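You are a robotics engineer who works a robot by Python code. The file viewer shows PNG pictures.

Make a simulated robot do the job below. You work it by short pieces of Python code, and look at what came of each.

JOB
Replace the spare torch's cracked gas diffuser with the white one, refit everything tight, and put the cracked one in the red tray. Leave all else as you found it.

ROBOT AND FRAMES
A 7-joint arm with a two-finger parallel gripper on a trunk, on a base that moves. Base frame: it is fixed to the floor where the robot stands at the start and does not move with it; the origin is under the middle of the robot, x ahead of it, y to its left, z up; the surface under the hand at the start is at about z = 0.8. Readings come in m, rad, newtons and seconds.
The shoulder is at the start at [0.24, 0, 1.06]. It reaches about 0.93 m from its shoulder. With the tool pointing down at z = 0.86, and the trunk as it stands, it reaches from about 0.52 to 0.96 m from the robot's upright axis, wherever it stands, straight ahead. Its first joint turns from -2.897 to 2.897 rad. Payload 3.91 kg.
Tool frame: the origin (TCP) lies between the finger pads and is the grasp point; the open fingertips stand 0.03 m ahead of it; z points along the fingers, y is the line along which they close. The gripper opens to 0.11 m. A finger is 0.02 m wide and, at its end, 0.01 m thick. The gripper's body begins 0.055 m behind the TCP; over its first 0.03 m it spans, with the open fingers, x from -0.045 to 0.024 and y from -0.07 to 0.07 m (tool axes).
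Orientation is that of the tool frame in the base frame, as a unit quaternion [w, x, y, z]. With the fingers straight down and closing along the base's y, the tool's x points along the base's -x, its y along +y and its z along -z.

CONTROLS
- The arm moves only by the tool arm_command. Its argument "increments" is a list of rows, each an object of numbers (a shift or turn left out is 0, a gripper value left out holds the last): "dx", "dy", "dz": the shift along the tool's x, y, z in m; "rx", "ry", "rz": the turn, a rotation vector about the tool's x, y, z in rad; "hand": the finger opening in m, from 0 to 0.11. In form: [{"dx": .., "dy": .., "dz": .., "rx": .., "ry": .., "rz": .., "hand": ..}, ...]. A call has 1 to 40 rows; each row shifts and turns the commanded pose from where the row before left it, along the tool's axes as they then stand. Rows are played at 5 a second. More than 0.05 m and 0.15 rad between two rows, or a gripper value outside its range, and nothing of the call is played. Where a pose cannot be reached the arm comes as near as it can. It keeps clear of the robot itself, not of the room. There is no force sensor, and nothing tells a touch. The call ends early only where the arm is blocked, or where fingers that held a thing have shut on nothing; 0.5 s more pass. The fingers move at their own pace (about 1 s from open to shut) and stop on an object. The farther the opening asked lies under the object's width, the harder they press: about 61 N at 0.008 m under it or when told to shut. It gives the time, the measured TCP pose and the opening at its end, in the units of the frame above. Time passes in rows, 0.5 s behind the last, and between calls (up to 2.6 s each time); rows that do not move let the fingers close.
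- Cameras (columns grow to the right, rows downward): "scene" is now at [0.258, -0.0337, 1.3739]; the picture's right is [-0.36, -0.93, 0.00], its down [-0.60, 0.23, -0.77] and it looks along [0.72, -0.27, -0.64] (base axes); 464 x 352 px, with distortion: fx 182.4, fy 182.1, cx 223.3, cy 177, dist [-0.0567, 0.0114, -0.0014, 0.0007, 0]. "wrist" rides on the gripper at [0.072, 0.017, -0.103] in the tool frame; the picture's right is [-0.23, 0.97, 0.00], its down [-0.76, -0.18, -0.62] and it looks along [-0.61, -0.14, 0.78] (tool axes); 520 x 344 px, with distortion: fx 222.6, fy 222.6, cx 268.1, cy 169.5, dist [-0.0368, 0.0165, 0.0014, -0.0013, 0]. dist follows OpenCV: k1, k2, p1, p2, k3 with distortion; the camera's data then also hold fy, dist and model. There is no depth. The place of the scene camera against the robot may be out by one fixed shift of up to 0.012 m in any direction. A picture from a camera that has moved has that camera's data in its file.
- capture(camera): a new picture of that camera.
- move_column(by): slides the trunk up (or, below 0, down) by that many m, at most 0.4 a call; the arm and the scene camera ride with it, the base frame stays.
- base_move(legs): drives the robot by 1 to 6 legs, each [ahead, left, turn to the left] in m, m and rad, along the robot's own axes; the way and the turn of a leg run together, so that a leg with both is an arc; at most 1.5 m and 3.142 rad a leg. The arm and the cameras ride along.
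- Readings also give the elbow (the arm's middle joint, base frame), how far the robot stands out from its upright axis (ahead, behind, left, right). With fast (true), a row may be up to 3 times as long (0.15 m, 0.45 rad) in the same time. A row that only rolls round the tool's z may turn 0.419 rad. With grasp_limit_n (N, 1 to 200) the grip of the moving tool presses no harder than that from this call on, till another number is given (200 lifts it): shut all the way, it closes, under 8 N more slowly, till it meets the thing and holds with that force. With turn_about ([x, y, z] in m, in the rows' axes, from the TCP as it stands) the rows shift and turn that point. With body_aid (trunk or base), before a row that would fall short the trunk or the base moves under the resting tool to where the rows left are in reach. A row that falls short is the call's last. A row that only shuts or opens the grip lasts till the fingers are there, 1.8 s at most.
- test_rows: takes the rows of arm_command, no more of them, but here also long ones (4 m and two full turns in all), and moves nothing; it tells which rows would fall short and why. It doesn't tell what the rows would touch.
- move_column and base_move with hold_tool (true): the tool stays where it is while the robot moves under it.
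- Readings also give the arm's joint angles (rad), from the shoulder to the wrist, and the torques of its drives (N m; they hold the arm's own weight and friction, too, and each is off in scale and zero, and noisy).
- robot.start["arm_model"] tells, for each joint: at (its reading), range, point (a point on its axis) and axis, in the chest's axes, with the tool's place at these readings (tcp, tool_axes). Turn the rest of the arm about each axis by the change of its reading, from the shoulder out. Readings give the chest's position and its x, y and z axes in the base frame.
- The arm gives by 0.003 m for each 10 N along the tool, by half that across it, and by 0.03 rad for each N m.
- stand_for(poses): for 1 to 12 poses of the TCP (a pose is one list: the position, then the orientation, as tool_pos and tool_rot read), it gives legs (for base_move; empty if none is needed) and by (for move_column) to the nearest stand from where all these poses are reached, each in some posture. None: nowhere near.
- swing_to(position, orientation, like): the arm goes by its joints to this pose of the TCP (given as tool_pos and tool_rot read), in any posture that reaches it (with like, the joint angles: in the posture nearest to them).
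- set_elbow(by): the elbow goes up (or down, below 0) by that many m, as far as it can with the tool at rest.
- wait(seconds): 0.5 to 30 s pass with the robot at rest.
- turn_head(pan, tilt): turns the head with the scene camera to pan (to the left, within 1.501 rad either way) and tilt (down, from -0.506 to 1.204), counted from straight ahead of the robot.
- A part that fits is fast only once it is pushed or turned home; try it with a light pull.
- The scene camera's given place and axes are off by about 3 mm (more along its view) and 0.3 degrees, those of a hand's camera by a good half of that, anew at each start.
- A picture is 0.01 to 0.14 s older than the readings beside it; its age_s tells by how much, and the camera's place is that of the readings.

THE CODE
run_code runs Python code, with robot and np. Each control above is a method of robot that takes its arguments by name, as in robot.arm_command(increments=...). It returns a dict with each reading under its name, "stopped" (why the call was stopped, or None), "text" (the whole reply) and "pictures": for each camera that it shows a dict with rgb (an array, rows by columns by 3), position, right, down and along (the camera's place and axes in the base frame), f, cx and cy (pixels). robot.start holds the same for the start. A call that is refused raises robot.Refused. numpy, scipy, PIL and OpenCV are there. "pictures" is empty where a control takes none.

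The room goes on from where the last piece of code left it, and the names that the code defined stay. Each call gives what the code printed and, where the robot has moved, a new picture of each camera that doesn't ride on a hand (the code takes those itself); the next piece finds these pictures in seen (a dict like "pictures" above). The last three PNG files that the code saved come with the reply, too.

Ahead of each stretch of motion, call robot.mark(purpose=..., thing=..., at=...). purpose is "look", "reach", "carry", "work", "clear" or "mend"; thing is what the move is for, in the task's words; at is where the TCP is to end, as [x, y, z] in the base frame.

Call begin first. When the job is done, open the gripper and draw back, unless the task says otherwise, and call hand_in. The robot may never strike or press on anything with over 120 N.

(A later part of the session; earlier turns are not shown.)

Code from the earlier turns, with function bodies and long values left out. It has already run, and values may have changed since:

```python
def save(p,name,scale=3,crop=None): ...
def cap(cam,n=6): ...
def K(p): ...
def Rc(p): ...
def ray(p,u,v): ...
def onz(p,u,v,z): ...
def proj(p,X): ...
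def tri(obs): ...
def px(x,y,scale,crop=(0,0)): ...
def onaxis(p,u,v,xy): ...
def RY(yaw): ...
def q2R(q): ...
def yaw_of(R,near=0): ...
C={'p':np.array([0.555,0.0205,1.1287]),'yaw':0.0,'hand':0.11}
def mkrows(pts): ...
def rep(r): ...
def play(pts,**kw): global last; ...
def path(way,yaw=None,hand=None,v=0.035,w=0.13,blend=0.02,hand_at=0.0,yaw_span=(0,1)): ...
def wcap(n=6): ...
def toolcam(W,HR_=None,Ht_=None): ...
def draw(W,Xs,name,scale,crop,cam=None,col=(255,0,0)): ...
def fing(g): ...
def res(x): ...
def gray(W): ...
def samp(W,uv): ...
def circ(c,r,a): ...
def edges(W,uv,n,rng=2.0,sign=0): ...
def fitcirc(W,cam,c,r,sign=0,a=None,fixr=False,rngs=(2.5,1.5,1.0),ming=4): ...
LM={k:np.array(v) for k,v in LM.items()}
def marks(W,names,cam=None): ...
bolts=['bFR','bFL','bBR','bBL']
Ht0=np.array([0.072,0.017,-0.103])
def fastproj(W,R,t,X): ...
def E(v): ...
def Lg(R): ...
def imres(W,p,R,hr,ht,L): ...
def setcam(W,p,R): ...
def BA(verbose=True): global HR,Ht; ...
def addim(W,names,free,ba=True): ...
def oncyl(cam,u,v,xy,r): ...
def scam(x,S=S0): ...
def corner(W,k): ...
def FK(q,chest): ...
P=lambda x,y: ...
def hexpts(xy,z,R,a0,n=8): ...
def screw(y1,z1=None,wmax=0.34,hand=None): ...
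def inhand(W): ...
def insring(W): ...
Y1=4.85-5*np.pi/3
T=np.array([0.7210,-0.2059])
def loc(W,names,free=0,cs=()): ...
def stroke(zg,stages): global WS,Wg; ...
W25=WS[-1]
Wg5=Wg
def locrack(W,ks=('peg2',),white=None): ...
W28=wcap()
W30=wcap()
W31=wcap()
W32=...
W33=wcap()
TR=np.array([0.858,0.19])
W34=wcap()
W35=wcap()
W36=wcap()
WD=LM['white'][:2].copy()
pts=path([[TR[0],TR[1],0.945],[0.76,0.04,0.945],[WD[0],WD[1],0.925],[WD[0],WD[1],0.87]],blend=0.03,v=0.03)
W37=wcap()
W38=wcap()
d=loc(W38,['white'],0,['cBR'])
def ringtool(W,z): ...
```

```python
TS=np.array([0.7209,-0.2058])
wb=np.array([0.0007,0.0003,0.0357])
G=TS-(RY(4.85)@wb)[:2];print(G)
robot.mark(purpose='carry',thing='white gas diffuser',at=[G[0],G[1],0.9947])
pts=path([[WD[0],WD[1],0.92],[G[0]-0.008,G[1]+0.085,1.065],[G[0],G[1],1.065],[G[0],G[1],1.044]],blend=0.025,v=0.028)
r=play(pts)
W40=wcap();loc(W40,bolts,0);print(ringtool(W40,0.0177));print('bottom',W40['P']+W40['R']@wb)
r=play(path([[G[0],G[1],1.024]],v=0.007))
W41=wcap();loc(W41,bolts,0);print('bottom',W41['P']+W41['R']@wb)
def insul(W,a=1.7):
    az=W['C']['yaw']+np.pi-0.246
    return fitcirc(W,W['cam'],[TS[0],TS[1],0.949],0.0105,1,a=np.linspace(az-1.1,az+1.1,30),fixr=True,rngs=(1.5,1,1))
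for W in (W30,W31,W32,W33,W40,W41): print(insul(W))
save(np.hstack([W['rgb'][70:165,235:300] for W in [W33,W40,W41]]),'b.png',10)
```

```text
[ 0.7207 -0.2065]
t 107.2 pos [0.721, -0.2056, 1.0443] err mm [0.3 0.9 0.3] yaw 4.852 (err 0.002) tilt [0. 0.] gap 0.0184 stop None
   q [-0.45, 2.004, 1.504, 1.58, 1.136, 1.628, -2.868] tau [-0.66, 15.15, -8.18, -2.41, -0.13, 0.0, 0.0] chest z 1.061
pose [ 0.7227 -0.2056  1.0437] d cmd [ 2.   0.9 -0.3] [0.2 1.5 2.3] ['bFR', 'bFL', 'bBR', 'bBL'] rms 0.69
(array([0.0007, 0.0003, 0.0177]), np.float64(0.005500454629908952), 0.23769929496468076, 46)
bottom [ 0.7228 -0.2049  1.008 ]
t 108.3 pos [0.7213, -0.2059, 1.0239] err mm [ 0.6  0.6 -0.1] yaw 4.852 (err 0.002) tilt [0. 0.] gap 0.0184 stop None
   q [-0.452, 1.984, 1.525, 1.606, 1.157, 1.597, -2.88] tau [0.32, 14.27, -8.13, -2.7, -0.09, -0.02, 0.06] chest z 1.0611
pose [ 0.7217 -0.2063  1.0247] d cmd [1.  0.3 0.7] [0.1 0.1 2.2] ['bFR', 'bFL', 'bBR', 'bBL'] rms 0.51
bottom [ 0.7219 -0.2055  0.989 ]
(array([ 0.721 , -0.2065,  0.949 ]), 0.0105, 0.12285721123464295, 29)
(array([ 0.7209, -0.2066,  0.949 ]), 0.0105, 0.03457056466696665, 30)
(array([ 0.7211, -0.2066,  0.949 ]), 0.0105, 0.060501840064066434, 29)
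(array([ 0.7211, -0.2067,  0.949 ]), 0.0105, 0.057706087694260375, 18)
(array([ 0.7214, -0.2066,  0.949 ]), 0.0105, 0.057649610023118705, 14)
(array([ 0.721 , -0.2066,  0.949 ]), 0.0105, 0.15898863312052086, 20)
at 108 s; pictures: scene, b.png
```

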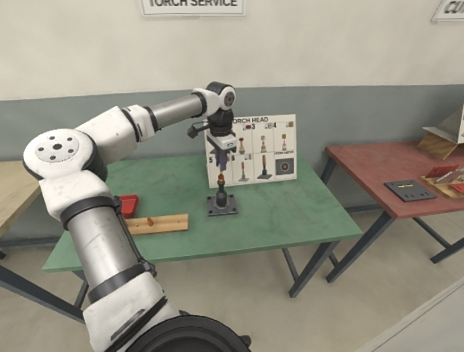

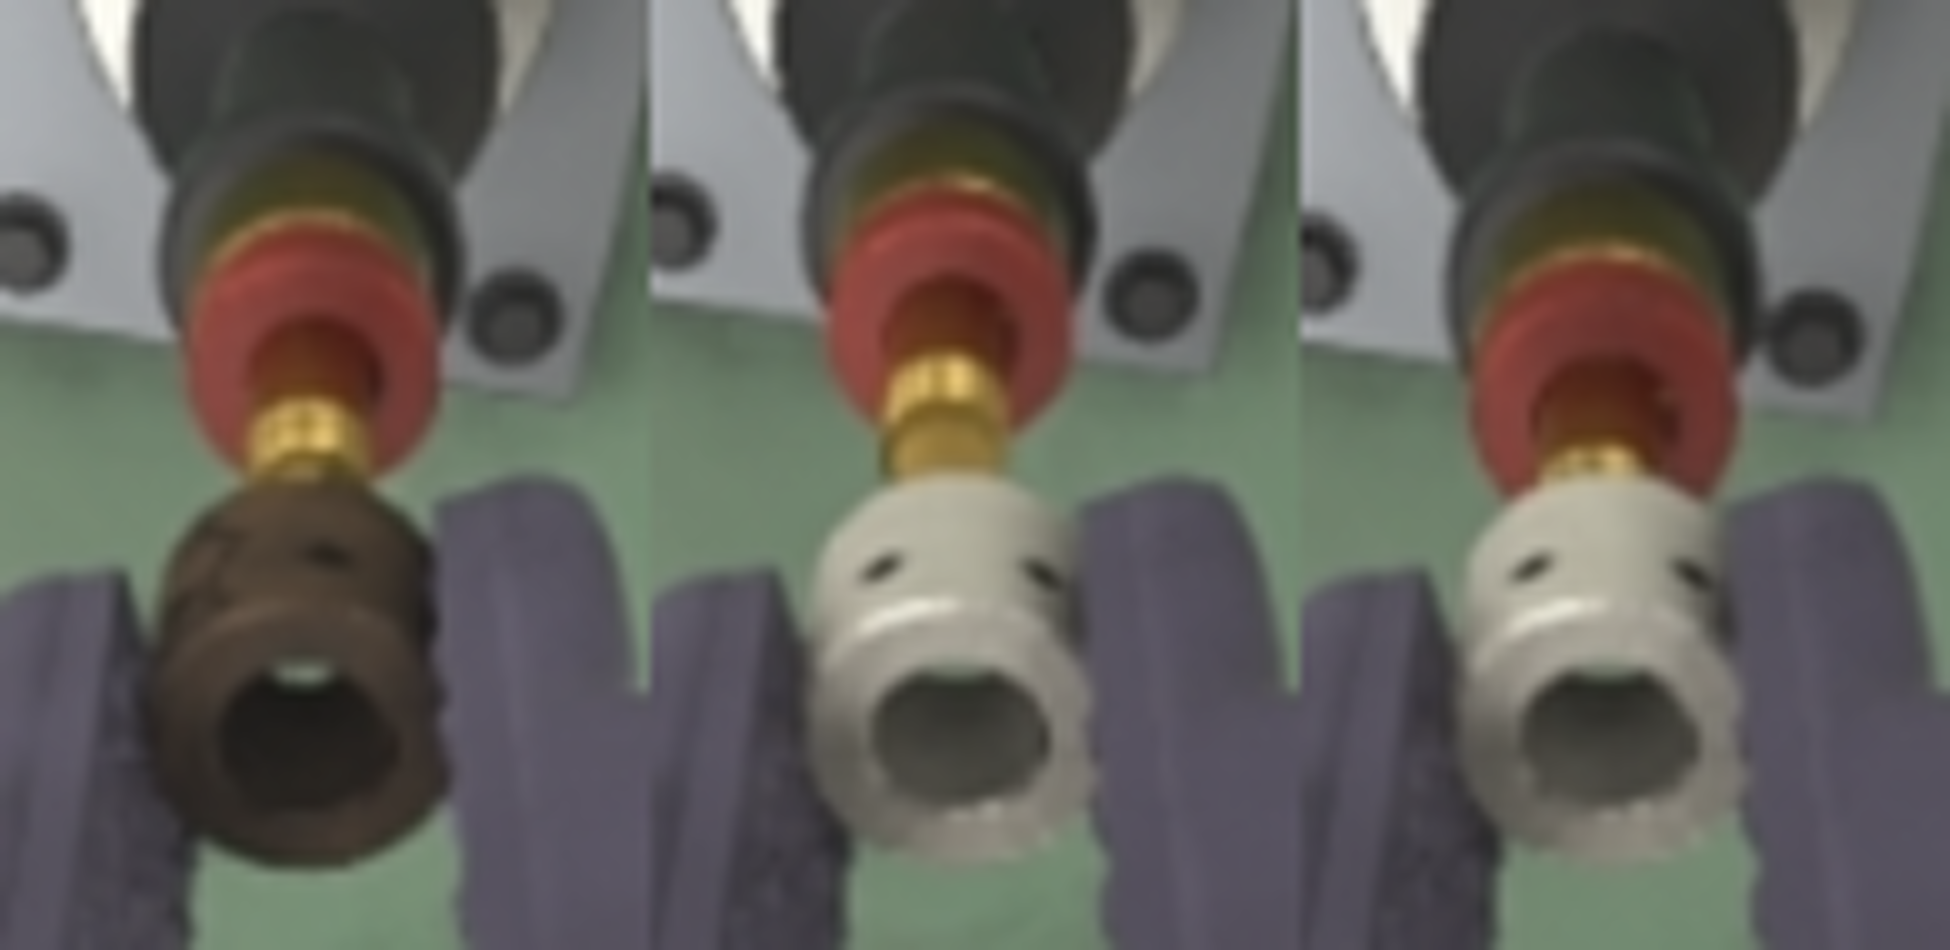

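```python
G=np.array([0.7199,-0.2066])
r=play([([G[0],G[1],z],4.85,None) for z in (1.023,1.0215,1.0195,1.0175,1.0155)])
W42=wcap();d=loc(W42,bolts,0);print('bottom',W42['P']+W42['R']@wb,ringtool(W42,0.0177))
save(np.hstack([W['rgb'][70:165,235:300] for W in [W41,W42]]),'b.png',10)
```

```text
t 109.5 pos [0.7195, -0.2062, 1.0194] err mm [-0.4  0.4  3.9] yaw 4.852 (err 0.002) tilt [0.003 0.   ] gap 0.0184 stop None
   q [-0.454, 1.979, 1.532, 1.62, 1.162, 1.587, -2.889] tau [0.71, 11.92, -5.73, -2.19, 0.28, -0.35, 0.09] chest z 1.0613
pose [ 0.7193 -0.2068  1.0194] d cmd [-0.6 -0.2  3.9] [ 0.4 -1.9  2.5] ['bFR', 'bFL', 'bBR', 'bBL'] rms 0.49
bottom [ 0.7196 -0.2061  0.9837] (array([0.0007, 0.0002, 0.0177]), np.float64(0.005460657582948156), 0.23525523857276223, 46)
at 110 s; pictures: scene, b.png
```

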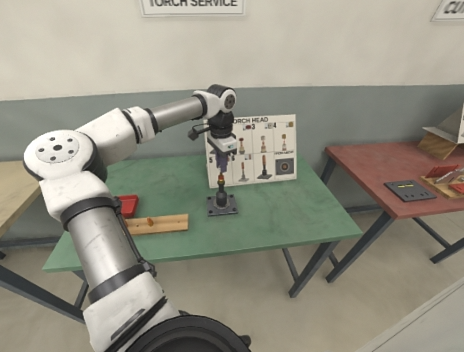

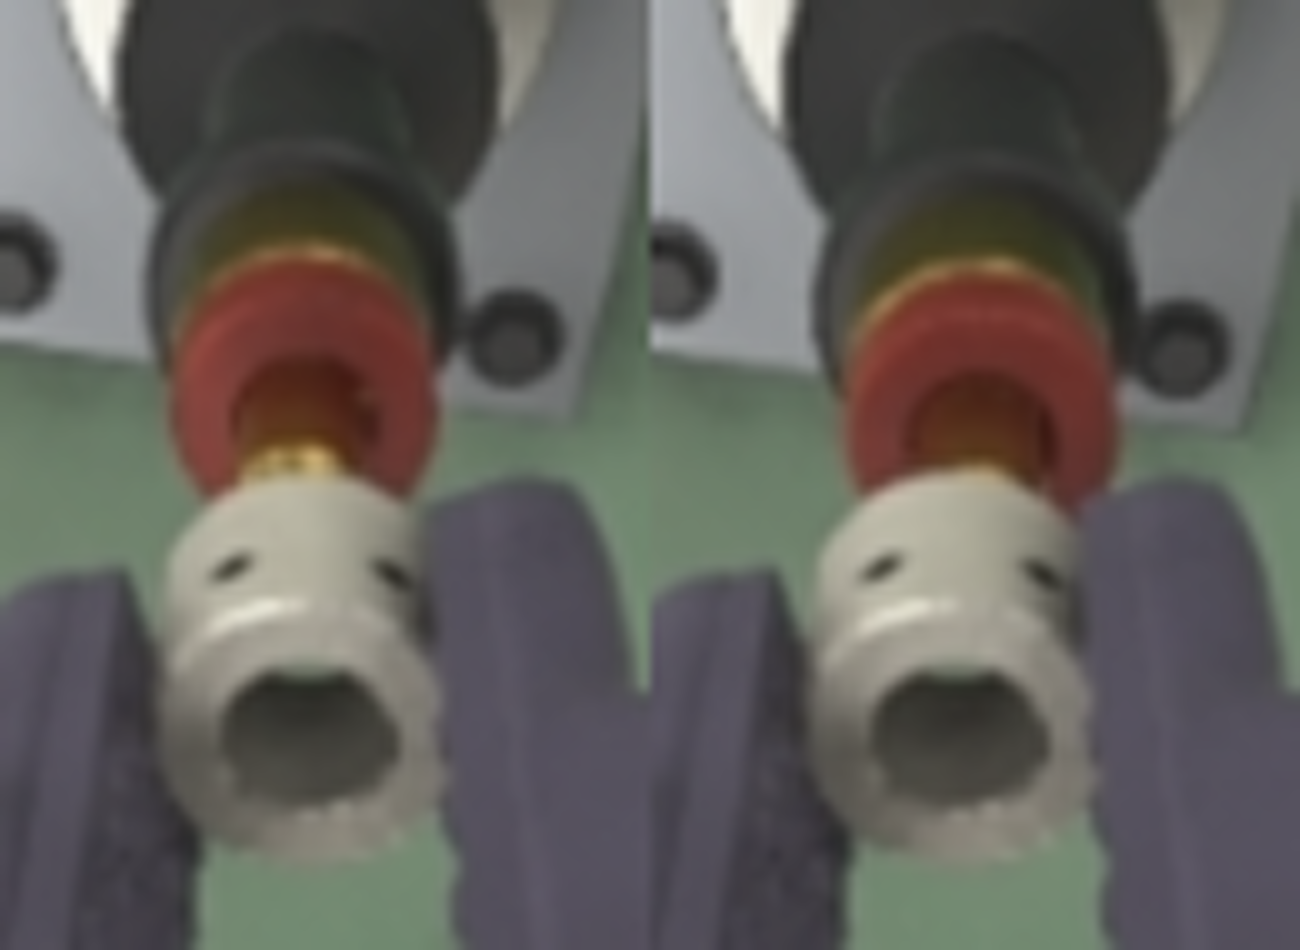

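```python
G=np.array([0.7210,-0.2064])
r=play([([0.7202,-0.2065,1.018],4.85,None),([G[0],G[1],1.0185],4.85,None),([G[0],G[1],1.018],4.85,None),([G[0],G[1],1.017],4.85,None)])
W43=wcap();d=loc(W43,bolts,0);print('bottom',W43['P']+W43['R']@wb,ringtool(W43,0.0177))
save(np.hstack([W['rgb'][70:165,235:300] for W in [W42,W43]]),'b.png',10)
```

```text
t 110.6 pos [0.7213, -0.2056, 1.0177] err mm [0.3 0.8 0.7] yaw 4.852 (err 0.002) tilt [0. 0.] gap 0.0184 stop None
   q [-0.456, 1.976, 1.534, 1.618, 1.164, 1.585, -2.883] tau [-0.12, 14.36, -8.03, -2.24, -0.03, -0.03, 0.08] chest z 1.061
pose [ 0.7212 -0.2059  1.0177] d cmd [0.2 0.5 0.7] [-0.5  0.2  2.7] ['bFR', 'bFL', 'bBR', 'bBL'] rms 0.41
bottom [ 0.7214 -0.2052  0.982 ] (array([0.0007, 0.0002, 0.0177]), np.float64(0.005463725479372143), 0.20209328381651812, 48)
at 111 s; pictures: scene, b.png
```

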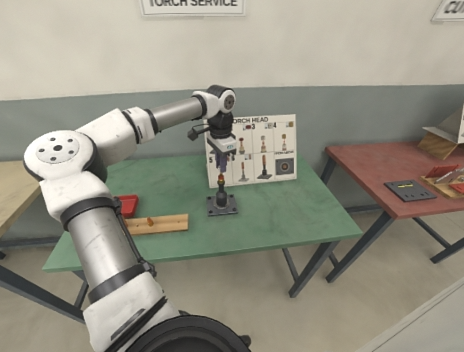

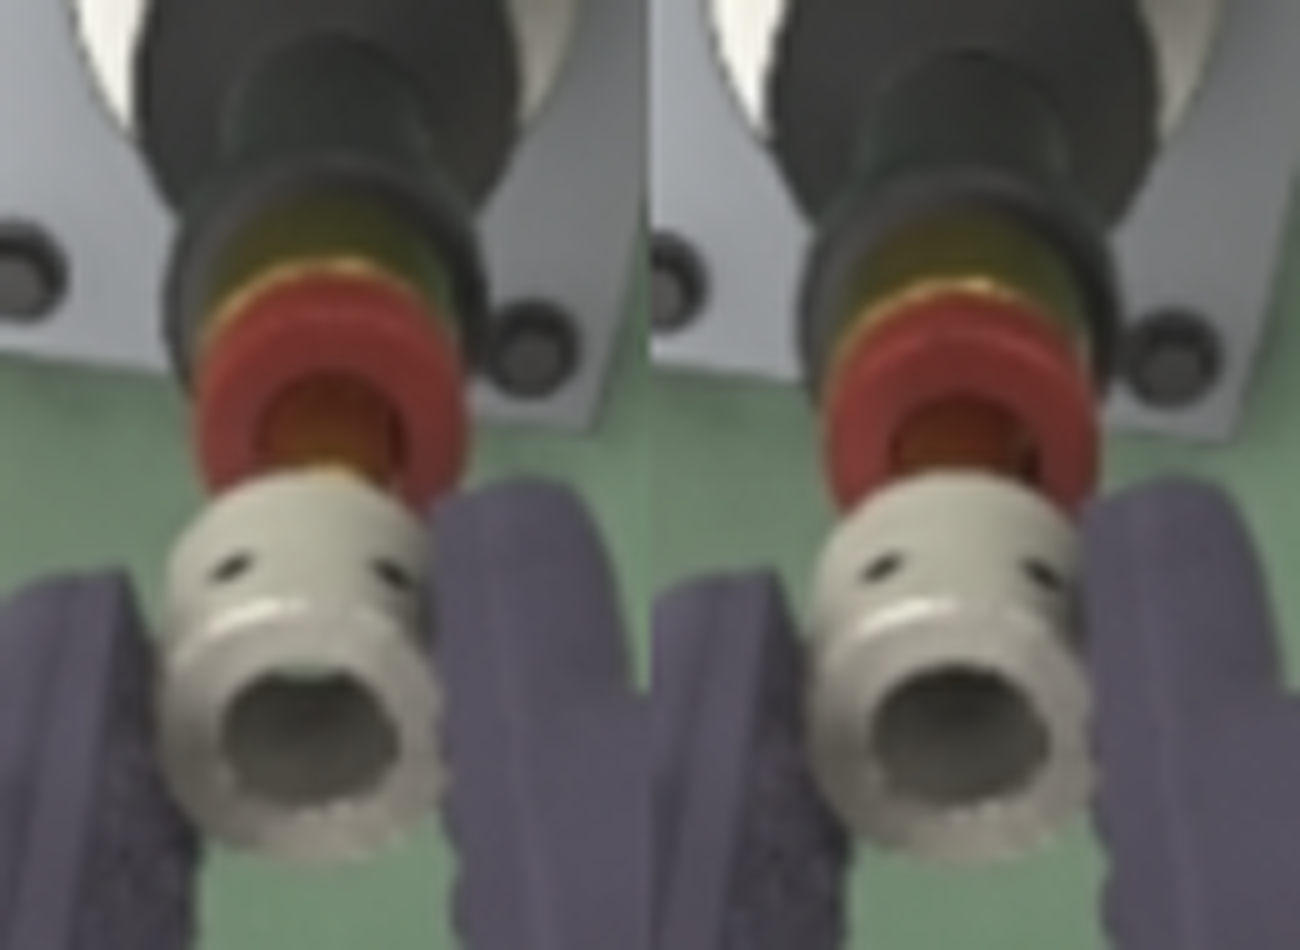

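```python
G=np.array([0.7208,-0.2065])
r=play([([G[0],G[1],z],4.85,None) for z in (1.015,1.0115,1.007,1.0025,0.9985,0.9955,0.9935,0.9925)])
W44=wcap();d=loc(W44,bolts,0);print('bottom',W44['P']+W44['R']@wb)
save(np.hstack([W['rgb'][70:165,235:300] for W in [W32,W44]]),'b.png',10)
```

```text
t 112.3 pos [0.7205, -0.206, 0.9936] err mm [-0.3  0.5  1.1] yaw 4.852 (err 0.002) tilt [0.003 0.   ] gap 0.0184 stop None
   q [-0.456, 1.951, 1.566, 1.648, 1.192, 1.546, -2.899] tau [1.27, 13.39, -6.74, -0.68, -0.38, -0.29, 0.0] chest z 1.0612
pose [ 0.7205 -0.2062  0.9946] d cmd [-0.3  0.3  2.1] [-0.4 -1.6  2.7] ['bFR', 'bFL', 'bBR', 'bBL'] rms 0.58
bottom [ 0.7207 -0.2055  0.9589]
at 112 s; pictures: scene, b.png
```

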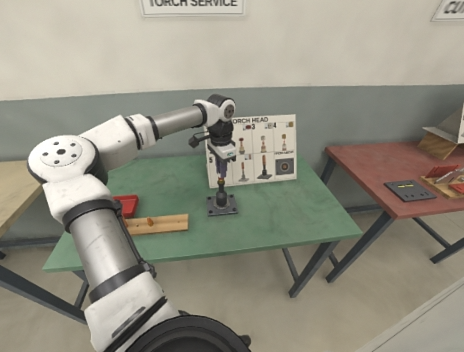

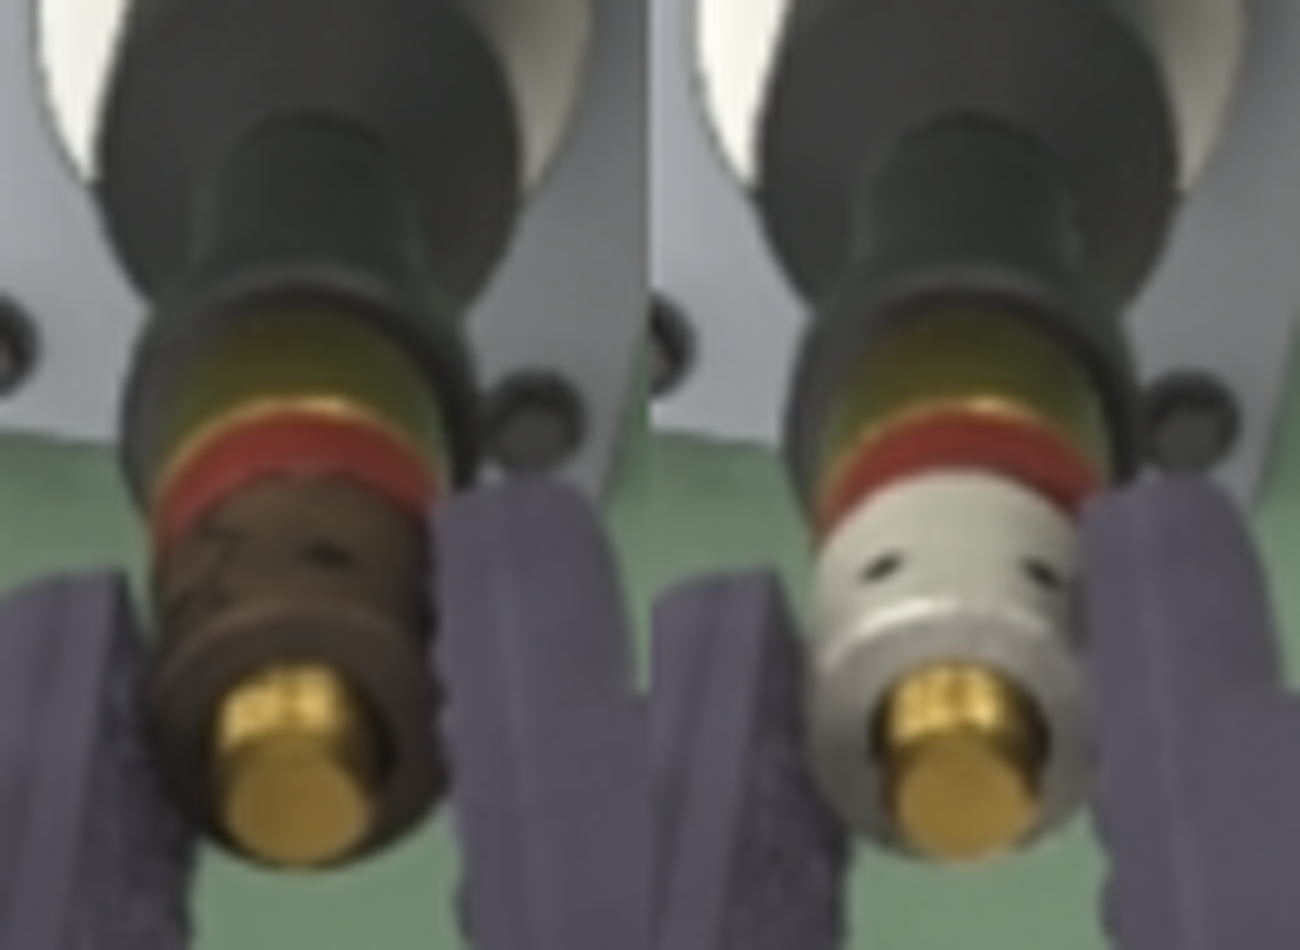

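```python
robot.mark(purpose='clear',thing='white gas diffuser',at=[G[0],G[1],0.994])
r=play([([G[0],G[1],0.994],4.85,None),([G[0],G[1],0.994],4.85,0.032)])
W45=wcap()
PH=np.array([0.7172,0.0730])
pts=path([[G[0],G[1],1.05],[G[0],G[1]+0.11,1.05],[PH[0],PH[1],0.945],[PH[0],PH[1],0.872]],blend=0.025,v=0.033)
robot.mark(purpose='reach',thing='tip holder with contact tip',at=[PH[0],PH[1],0.8445])
r=play(pts)
W46=wcap();locrack(W46)
for W in (W37,):
    print([onz(W['cam'],*px(*a,3),0.828) for a in [(817,40),(868,58),(912,17)]])
save(np.hstack([W['rgb'][70:185,225:310] for W in [W45,W46]]),'b.png',10)
```

```text
t 113.2 pos [0.7202, -0.2068, 0.9928] err mm [-0.6 -0.3 -1.2] yaw 4.852 (err 0.002) tilt [0.003 0.   ] gap 0.0317 stop None
   q [-0.457, 1.951, 1.567, 1.649, 1.192, 1.546, -2.901] tau [-0.3, 14.29, -8.33, -2.37, -0.08, 0.01, 0.01] chest z 1.061
t 117.1 pos [0.7171, 0.0735, 0.8729] err mm [-0.1  0.5  0.9] yaw 4.852 (err 0.002) tilt [0.003 0.   ] gap 0.0317 stop None
   q [-1.087, 1.737, 1.651, 1.876, 1.436, 1.445, -2.485] tau [0.04, 14.12, -8.73, -0.72, -0.07, -0.03, 0.05] chest z 1.0612
peg2 (array([0.7292, 0.1218, 0.8188]), np.float64(0.003628631937811177), 0.15944533866167834, 48)
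pose [0.7169 0.073  0.8725] d cmd [-0.3  0.   0.5] [ 0.8 -1.6  2.8] ['peg2'] rms 0.39
[array([0.7093, 0.0671, 0.828 ]), array([0.7183, 0.0636, 0.828 ]), array([0.7263, 0.0691, 0.828 ])]
at 117 s; pictures: scene, b.png
```

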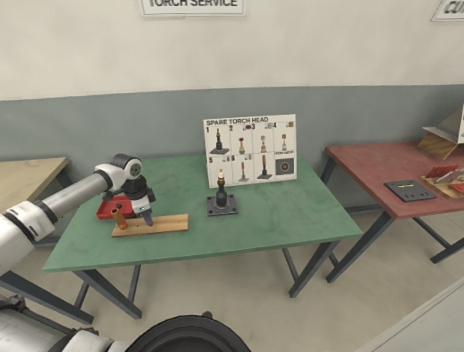

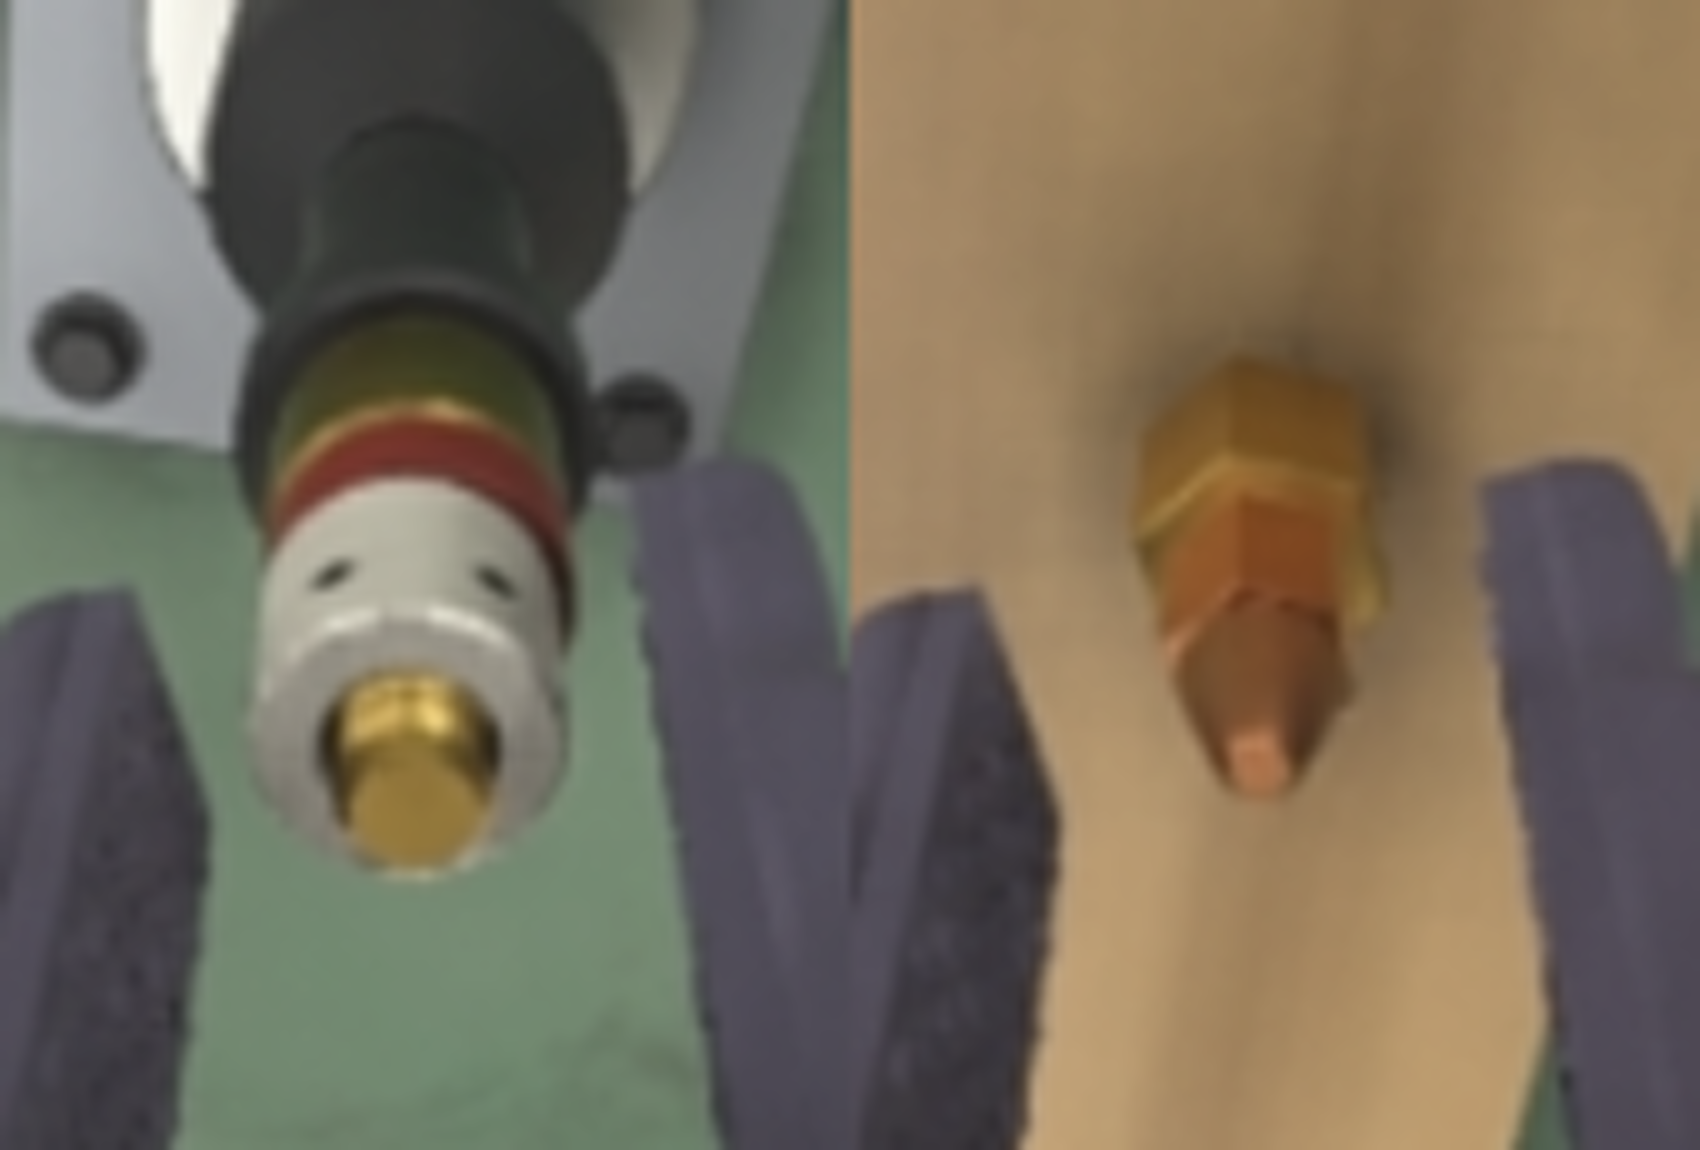

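```python
r=play(path([[PH[0],PH[1]+0.0002,0.8445]],v=0.010))
W47=wcap();d=locrack(W47)
if np.abs(d).max()<0.0016:
    r=play([(C['p'],4.85,0.0)],grasp_limit_n=200)
    W48=wcap();locrack(W48)
    save(np.hstack([W['rgb'][110:185,240:295] for W in [W28,W47,W48]]),'b.png',11)
```

```text
t 118.2 pos [0.717, 0.0731, 0.8447] err mm [-0.2 -0.1  0.2] yaw 4.852 (err 0.002) tilt [0.003 0.   ] gap 0.0317 stop None
   q [-1.082, 1.707, 1.696, 1.88, 1.48, 1.408, -2.492] tau [0.0, 14.38, -8.87, -0.46, 0.0, 0.02, 0.0] chest z 1.0612
peg2 (array([0.73  , 0.1223, 0.8188]), np.float64(0.00371322812186109), 0.18066095297038282, 48)
pose [0.7161 0.073  0.8458] d cmd [-1.1 -0.2  1.3] [ 0.4 -2.   3.1] ['peg2'] rms 0.59
t 119.0 pos [0.7171, 0.0731, 0.8448] err mm [-0.1 -0.1  0.3] yaw 4.852 (err 0.002) tilt [0.003 0.   ] gap 0.0161 stop None
   q [-1.082, 1.707, 1.696, 1.88, 1.48, 1.408, -2.494] tau [-0.14, 14.4, -8.47, 0.12, -0.09, 0.08, -0.01] chest z 1.0612
peg2 (array([0.73  , 0.1222, 0.8188]), np.float64(0.003769210750781746), 0.19128120241456292, 48)
pose [0.7161 0.073  0.8458] d cmd [-1.1 -0.2  1.3] [ 0.4 -2.2  3.2] ['peg2'] rms 0.59
at 119 s; pictures: scene, b.png
```

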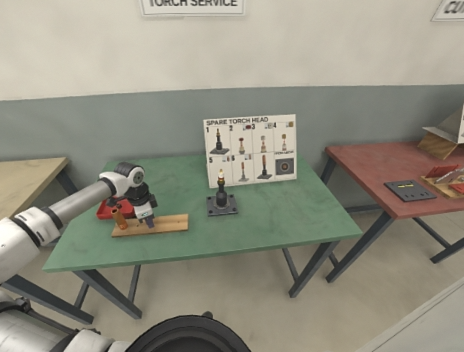

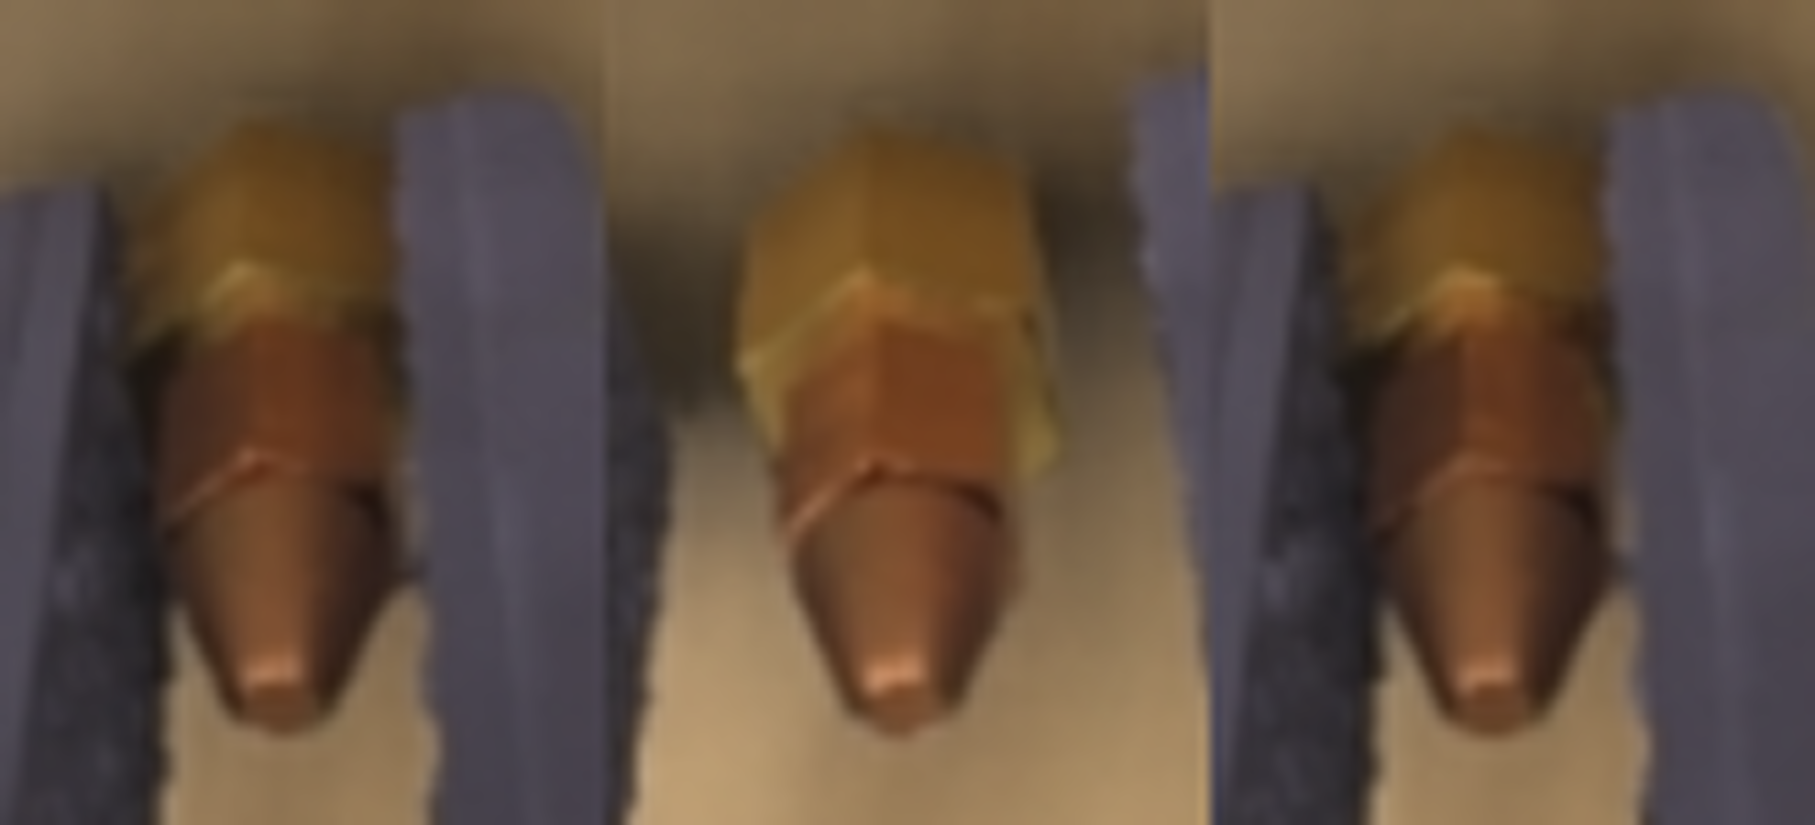

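```python
hb=np.array([-0.0004,-0.0001,0.0337]);G=np.array([0.7210,-0.2056])
robot.mark(purpose='carry',thing='tip holder with contact tip',at=[G[0],G[1],1.017])
pts=path([[PH[0],PH[1],0.92],[G[0],G[1]+0.085,1.06],[G[0],G[1],1.06],[G[0],G[1],1.04]],blend=0.025,v=0.03)
pts+= [([G[0],G[1],z],4.85,None) for z in (1.036,1.032,1.028,1.025,1.022,1.0205,1.0198)]
r=play(pts)
W49=wcap();loc(W49,bolts,0);print('bottom',W49['P']+W49['R']@hb)
save(np.hstack([W['rgb'][85:185,235:300] for W in [W25,W49]]),'b.png',10)
```

```text
t 124.5 pos [0.7214, -0.2055, 1.0193] err mm [ 0.4  0.1 -0.5] yaw 4.852 (err 0.002) tilt [0.003 0.   ] gap 0.0161 stop None
   q [-0.457, 1.979, 1.532, 1.618, 1.162, 1.587, -2.885] tau [-0.4, 14.53, -8.39, -2.17, -0.04, 0.01, 0.0] chest z 1.0612
pose [ 0.721  -0.2055  1.0195] d cmd [-0.   0.1 -0.3] [ 1.  -1.6  3.3] ['bFR', 'bFL', 'bBR', 'bBL'] rms 0.73
bottom [ 0.721  -0.2058  0.9858]
at 125 s; pictures: scene, b.png
```

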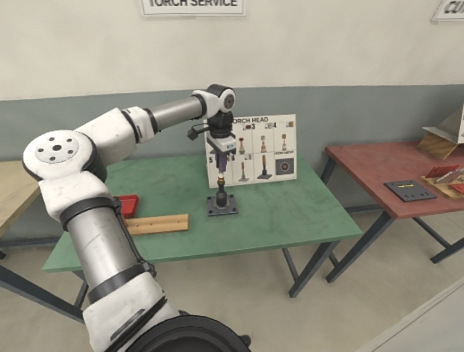

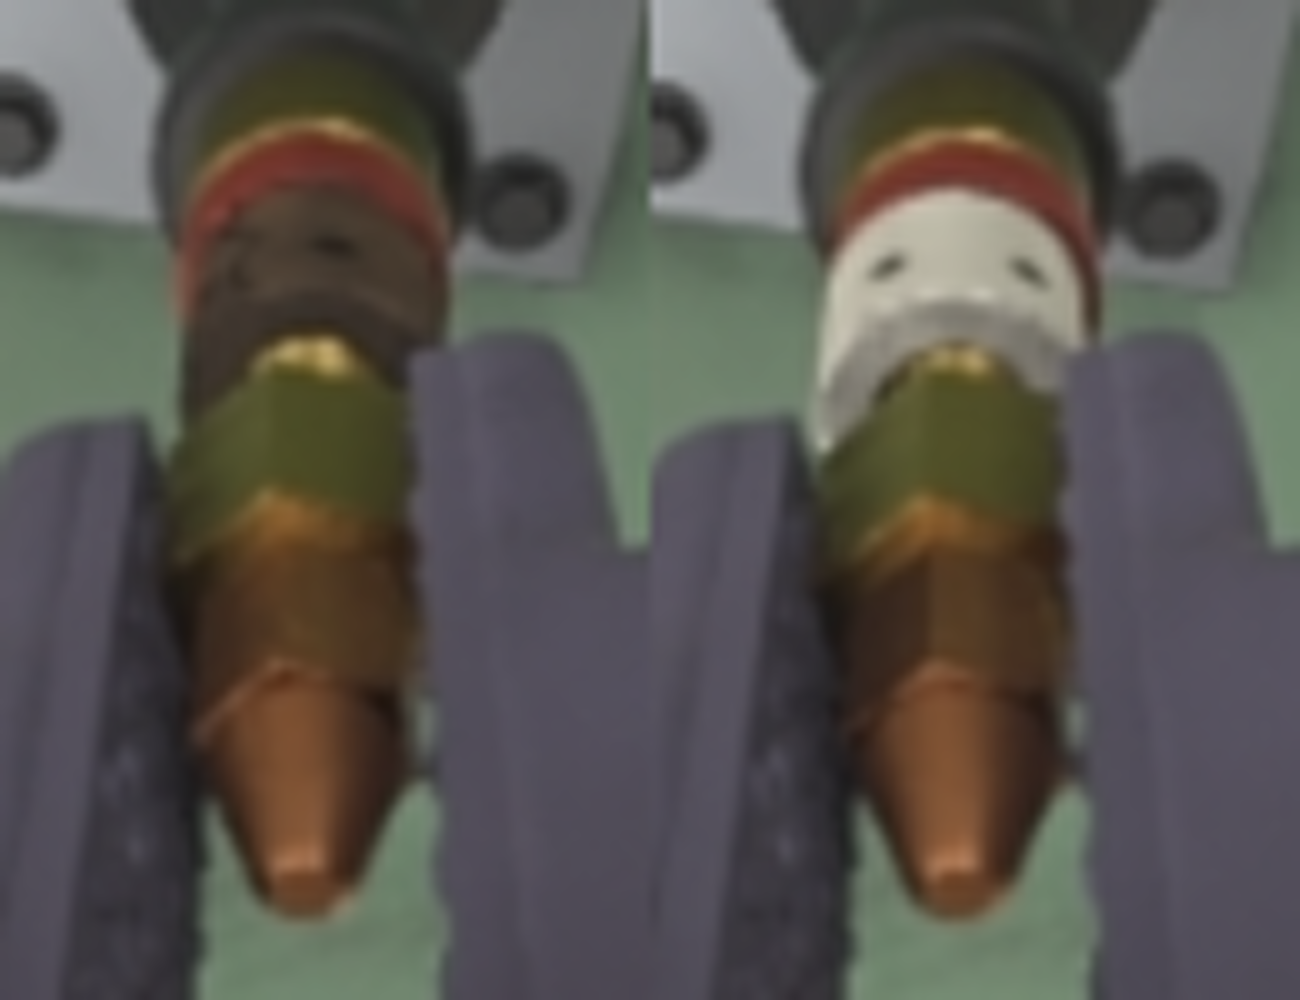

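```python
r=play([([G[0],G[1],z],4.85,None) for z in (1.0183,1.0167,1.0152)])
W50=wcap();d=loc(W50,bolts,0);print('bottom',W50['P']+W50['R']@hb)
robot.mark(purpose='work',thing='tip holder with contact tip',at=[T[0],T[1],1.0138])
pts=screw(Y1,1.0138,wmax=0.3)
pts=[(np.array([T[0],T[1],p[2]]) if i>=len(pts)-2 else p,y,h) for i,(p,y,h) in enumerate(pts)]
r=play(pts)
W51=wcap();d=loc(W51,bolts,0);print('bottom',W51['P']+W51['R']@hb)
save(np.hstack([W['rgb'][85:185,235:300] for W in [W50,W51,Wg5]]),'b.png',10)
```

```text
t 125.3 pos [0.7214, -0.2056, 1.0162] err mm [0.4 0.  1. ] yaw 4.852 (err 0.002) tilt [0.003 0.   ] gap 0.0161 stop None
   q [-0.457, 1.976, 1.536, 1.623, 1.166, 1.581, -2.887] tau [0.07, 14.19, -7.87, -2.64, 0.05, -0.05, 0.07] chest z 1.0612
pose [ 0.7209 -0.2051  1.0164] d cmd [-0.1  0.5  1.2] [-0.1 -1.4  4.1] ['bFR', 'bFL', 'bBR', 'bBL'] rms 0.39
bottom [ 0.7209 -0.2055  0.9827]
t 129.9 pos [0.7216, -0.2047, 1.0154] err mm [0.6 1.2 1.6] yaw -0.387 (err -0.001) tilt [-0.002  0.002] gap 0.0161 stop None
   q [-0.431, 1.785, 1.365, 1.621, 1.34, 1.765, 2.293] tau [-0.19, 14.49, -8.18, -1.38, 0.41, -0.29, 0.06] chest z 1.0611
pose [ 0.7204 -0.2056  1.015 ] d cmd [-0.6  0.3  1.2] [2.1 1.4 2.3] ['bFR', 'bFL', 'bBR', 'bBL'] rms 0.82
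bottom [ 0.7207 -0.2058  0.9813]
at 130 s; pictures: scene, b.png
```

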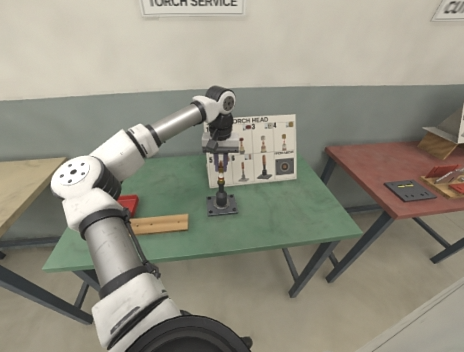

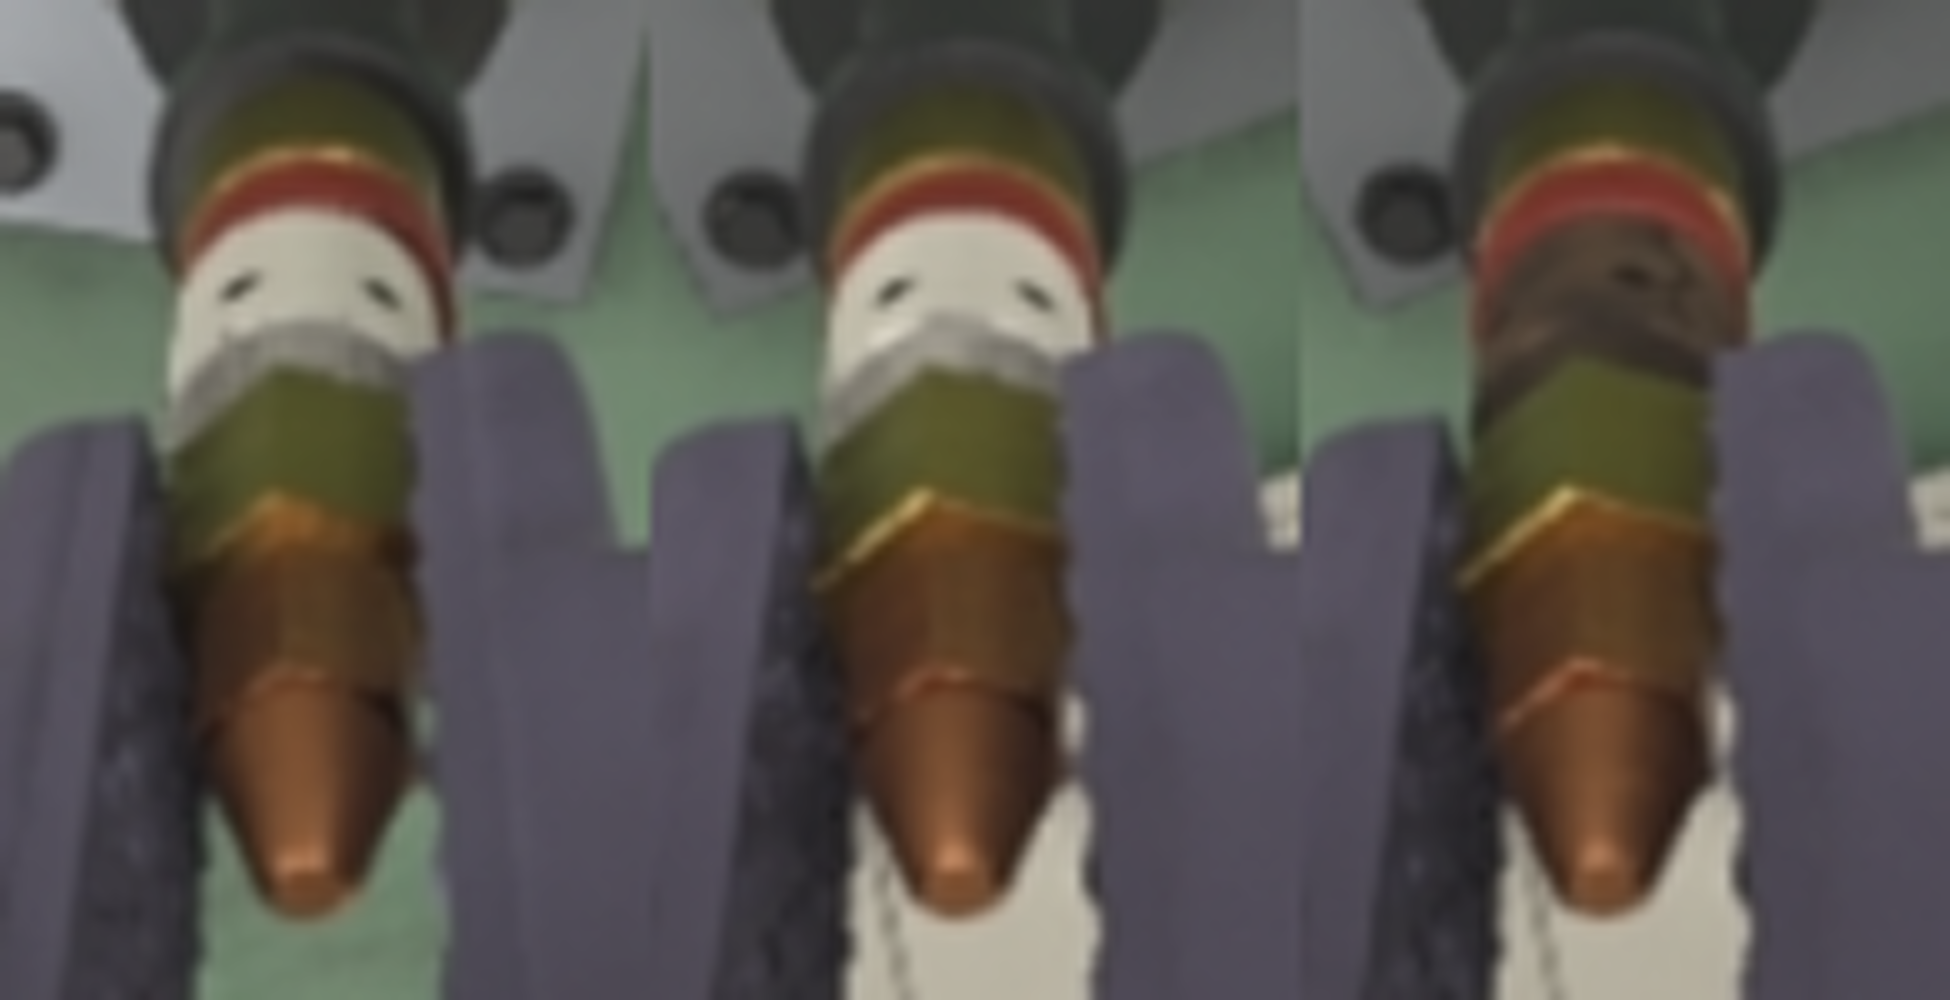

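```python
r=play([([T[0],T[1],z],Y1,None) for z in (1.016,1.018)])
W52=wcap();d=loc(W52,bolts,0);print('bottom',W52['P']+W52['R']@hb)
```

```text
t 130.6 pos [0.7217, -0.2047, 1.0154] err mm [ 0.7  1.2 -2.6] yaw -0.389 (err -0.003) tilt [-0.004  0.001] gap 0.0161 stop None
   q [-0.433, 1.787, 1.363, 1.621, 1.339, 1.765, 2.295] tau [-2.04, 18.26, -11.84, -3.12, 0.78, -0.1, 0.11] chest z 1.0607
pose [ 0.7205 -0.2054  1.0151] d cmd [-0.5  0.5 -2.9] [ 0.8  3.  -1.5] ['bFR', 'bFL', 'bBR', 'bBL'] rms 0.61
bottom [ 0.7207 -0.2056  0.9814]
at 131 s; pictures: scene
```

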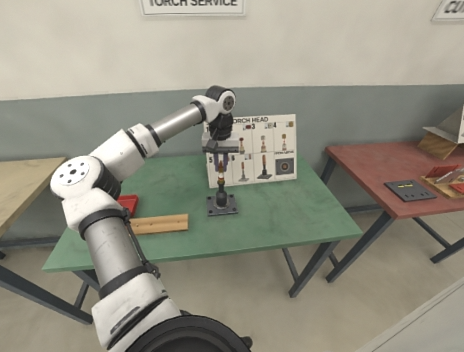

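```python
def rewind(zg,y_to=4.85):
    robot.mark(purpose='work',thing='tip holder with contact tip',at=[T[0],T[1],zg])
    play([([T[0],T[1],zg],C['yaw'],None),([T[0],T[1],zg],C['yaw'],0.028)])
    play(screw(y_to,wmax=0.41))
    r=play([(C['p'],y_to,0.0)])
    W=wcap();loc(W,bolts,0)
    return abs(r['finger_gap']-0.0162)<0.0008,W
WS=[]
for zg in (1.0147,1.0134,1.0122):
    ok,Wa=rewind(zg)
    if not ok: break
    r=play(screw(Y1,zg-0.0015))
    W=wcap();d=loc(W,bolts,0);WS.append(W);print('drop mm',(Wa['P'][2]-W['P'][2])*1e3)
    if r['stopped'] or abs(r['joint torques'][6])>0.2 or r['finger_gap']>0.017: break
save(np.hstack([W['rgb'][85:185,235:300] for W in WS]),'b.png',10)
```

```text
t 131.7 pos [0.7222, -0.204, 1.0165] err mm [1.2 1.9 1.8] yaw -0.382 (err 0.004) tilt [-0.002  0.002] gap 0.0284 stop None
   q [-0.433, 1.787, 1.363, 1.616, 1.34, 1.766, 2.293] tau [0.14, 15.8, -8.38, -1.22, -0.19, 0.07, -0.02] chest z 1.061
t 135.4 pos [0.7213, -0.2055, 1.0149] err mm [0.3 0.4 0.2] yaw 4.852 (err 0.002) tilt [0.003 0.   ] gap 0.0284 stop None
   q [-0.456, 1.995, 1.559, 1.621, 1.148, 1.559, -2.875] tau [-0.4, 14.71, -8.06, -2.34, -0.06, -0.04, -0.03] chest z 1.0613
t 136.1 pos [0.7205, -0.2063, 1.014] err mm [-0.5 -0.4 -0.7] yaw 4.852 (err 0.002) tilt [ 0.002 -0.001] gap 0.0161 stop None
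   q [-0.456, 1.995, 1.56, 1.621, 1.147, 1.56, -2.876] tau [-0.69, 14.5, -8.19, -3.53, 0.38, -0.19, -0.02] chest z 1.0613
pose [ 0.7209 -0.2059  1.0147] d cmd [-0.1  0.  -0. ] [-0.3 -0.5  2.1] ['bFR', 'bFL', 'bBR', 'bBL'] rms 0.80
t 140.4 pos [0.7207, -0.205, 1.0129] err mm [-0.3  0.9 -0.3] yaw -0.387 (err -0.001) tilt [ 0.002 -0.002] gap 0.0161 stop None
   q [-0.44, 1.806, 1.388, 1.625, 1.323, 1.735, 2.3] tau [-1.5, 13.98, -7.48, -1.12, 0.16, 0.52, 0.08] chest z 1.0611
pose [ 0.7209 -0.2056  1.0134] d cmd [-0.1  0.3  0.2] [-2.3 -1.9  0.4] ['bFR', 'bFL', 'bBR', 'bBL'] rms 0.68
drop mm 1.3243687189472553
t 141.3 pos [0.7207, -0.205, 1.0128] err mm [-0.3  0.9 -0.6] yaw -0.384 (err 0.002) tilt [ 0.002 -0.   ] gap 0.0282 stop None
   q [-0.438, 1.808, 1.388, 1.623, 1.323, 1.735, 2.297] tau [-0.03, 14.8, -8.67, -1.01, -0.12, 0.01, -0.01] chest z 1.061
t 145.0 pos [0.7207, -0.2046, 1.0127] err mm [-0.3  1.3 -0.7] yaw 4.850 (err -0.000) tilt [ 0.003 -0.003] gap 0.0282 stop None
   q [-0.459, 1.972, 1.541, 1.627, 1.169, 1.574, -2.883] tau [-0.09, 14.52, -8.37, -2.2, -0.08, 0.04, -0.02] chest z 1.0615
t 145.7 pos [0.7203, -0.2047, 1.0127] err mm [-0.7  1.2 -0.7] yaw 4.850 (err -0.000) tilt [-0.001 -0.002] gap 0.0164 stop None
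   q [-0.457, 1.972, 1.541, 1.627, 1.169, 1.576, -2.883] tau [0.2, 14.49, -8.1, -3.56, 0.31, -0.37, 0.07] chest z 1.0615
pose [ 0.7209 -0.2054  1.0133] d cmd [-0.1  0.5 -0.1] [-0.4 -0.6  0.1] ['bFR', 'bFL', 'bBR', 'bBL'] rms 0.70
t 150.0 pos [0.7204, -0.2051, 1.0124] err mm [-0.6  0.8  0.5] yaw -0.389 (err -0.003) tilt [0.    0.002] gap 0.0164 stop None
   q [-0.435, 1.784, 1.372, 1.627, 1.344, 1.754, 2.293] tau [-0.03, 15.52, -8.75, -2.1, 0.42, -0.32, 0.11] chest z 1.0604
pose [ 0.7204 -0.2056  1.0121] d cmd [-0.6  0.3  0.2] [ 0.9 -1.  -0.5] ['bFR', 'bFL', 'bBR', 'bBL'] rms 0.78
drop mm 1.2447607396450788
t 151.0 pos [0.7218, -0.2062, 1.0117] err mm [ 0.8 -0.3 -0.5] yaw -0.389 (err -0.003) tilt [0.002 0.002] gap 0.0284 stop None
   q [-0.435, 1.784, 1.37, 1.627, 1.344, 1.754, 2.295] tau [-0.2, 15.01, -8.54, -0.61, -0.11, 0.08, -0.02] chest z 1.0603
t 154.5 pos [0.7225, -0.2041, 1.012] err mm [ 1.5  1.8 -0.2] yaw 4.850 (err -0.000) tilt [0.006 0.   ] gap 0.0284 stop None
   q [-0.459, 1.995, 1.567, 1.627, 1.15, 1.55, -2.873] tau [0.53, 14.85, -8.13, -2.28, -0.12, -0.04, 0.01] chest z 1.0607
t 155.5 pos [0.7204, -0.205, 1.0116] err mm [-0.6  0.9 -0.6] yaw 4.848 (err -0.002) tilt [0. 0.] gap 0.0162 stop None
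   q [-0.457, 1.995, 1.567, 1.628, 1.147, 1.552, -2.873] tau [-0.67, 14.73, -7.91, -3.88, 0.56, -0.22, 0.01] chest z 1.0608
pose [ 0.7209 -0.2049  1.0116] d cmd [-0.1  1.  -0.6] [-0.2 -0.  -2.1] ['bFR', 'bFL', 'bBR', 'bBL'] rms 0.45
t 159.7 pos [0.7207, -0.2046, 1.01] err mm [-0.3  1.3 -0.7] yaw -0.397 (err -0.011) tilt [0.    0.002] gap 0.0162 stop None
   q [-0.438, 1.801, 1.393, 1.627, 1.325, 1.733, 2.309] tau [-1.21, 15.25, -9.25, -2.69, 1.05, -0.58, 0.05] chest z 1.0607
pose [ 0.7203 -0.2056  1.0104] d cmd [-0.7  0.3 -0.3] [  0.2   1.7 -10.7] ['bFR', 'bFL', 'bBR', 'bBL'] rms 0.67
drop mm 1.202270455455512
at 160 s; pictures: scene, b.png
```

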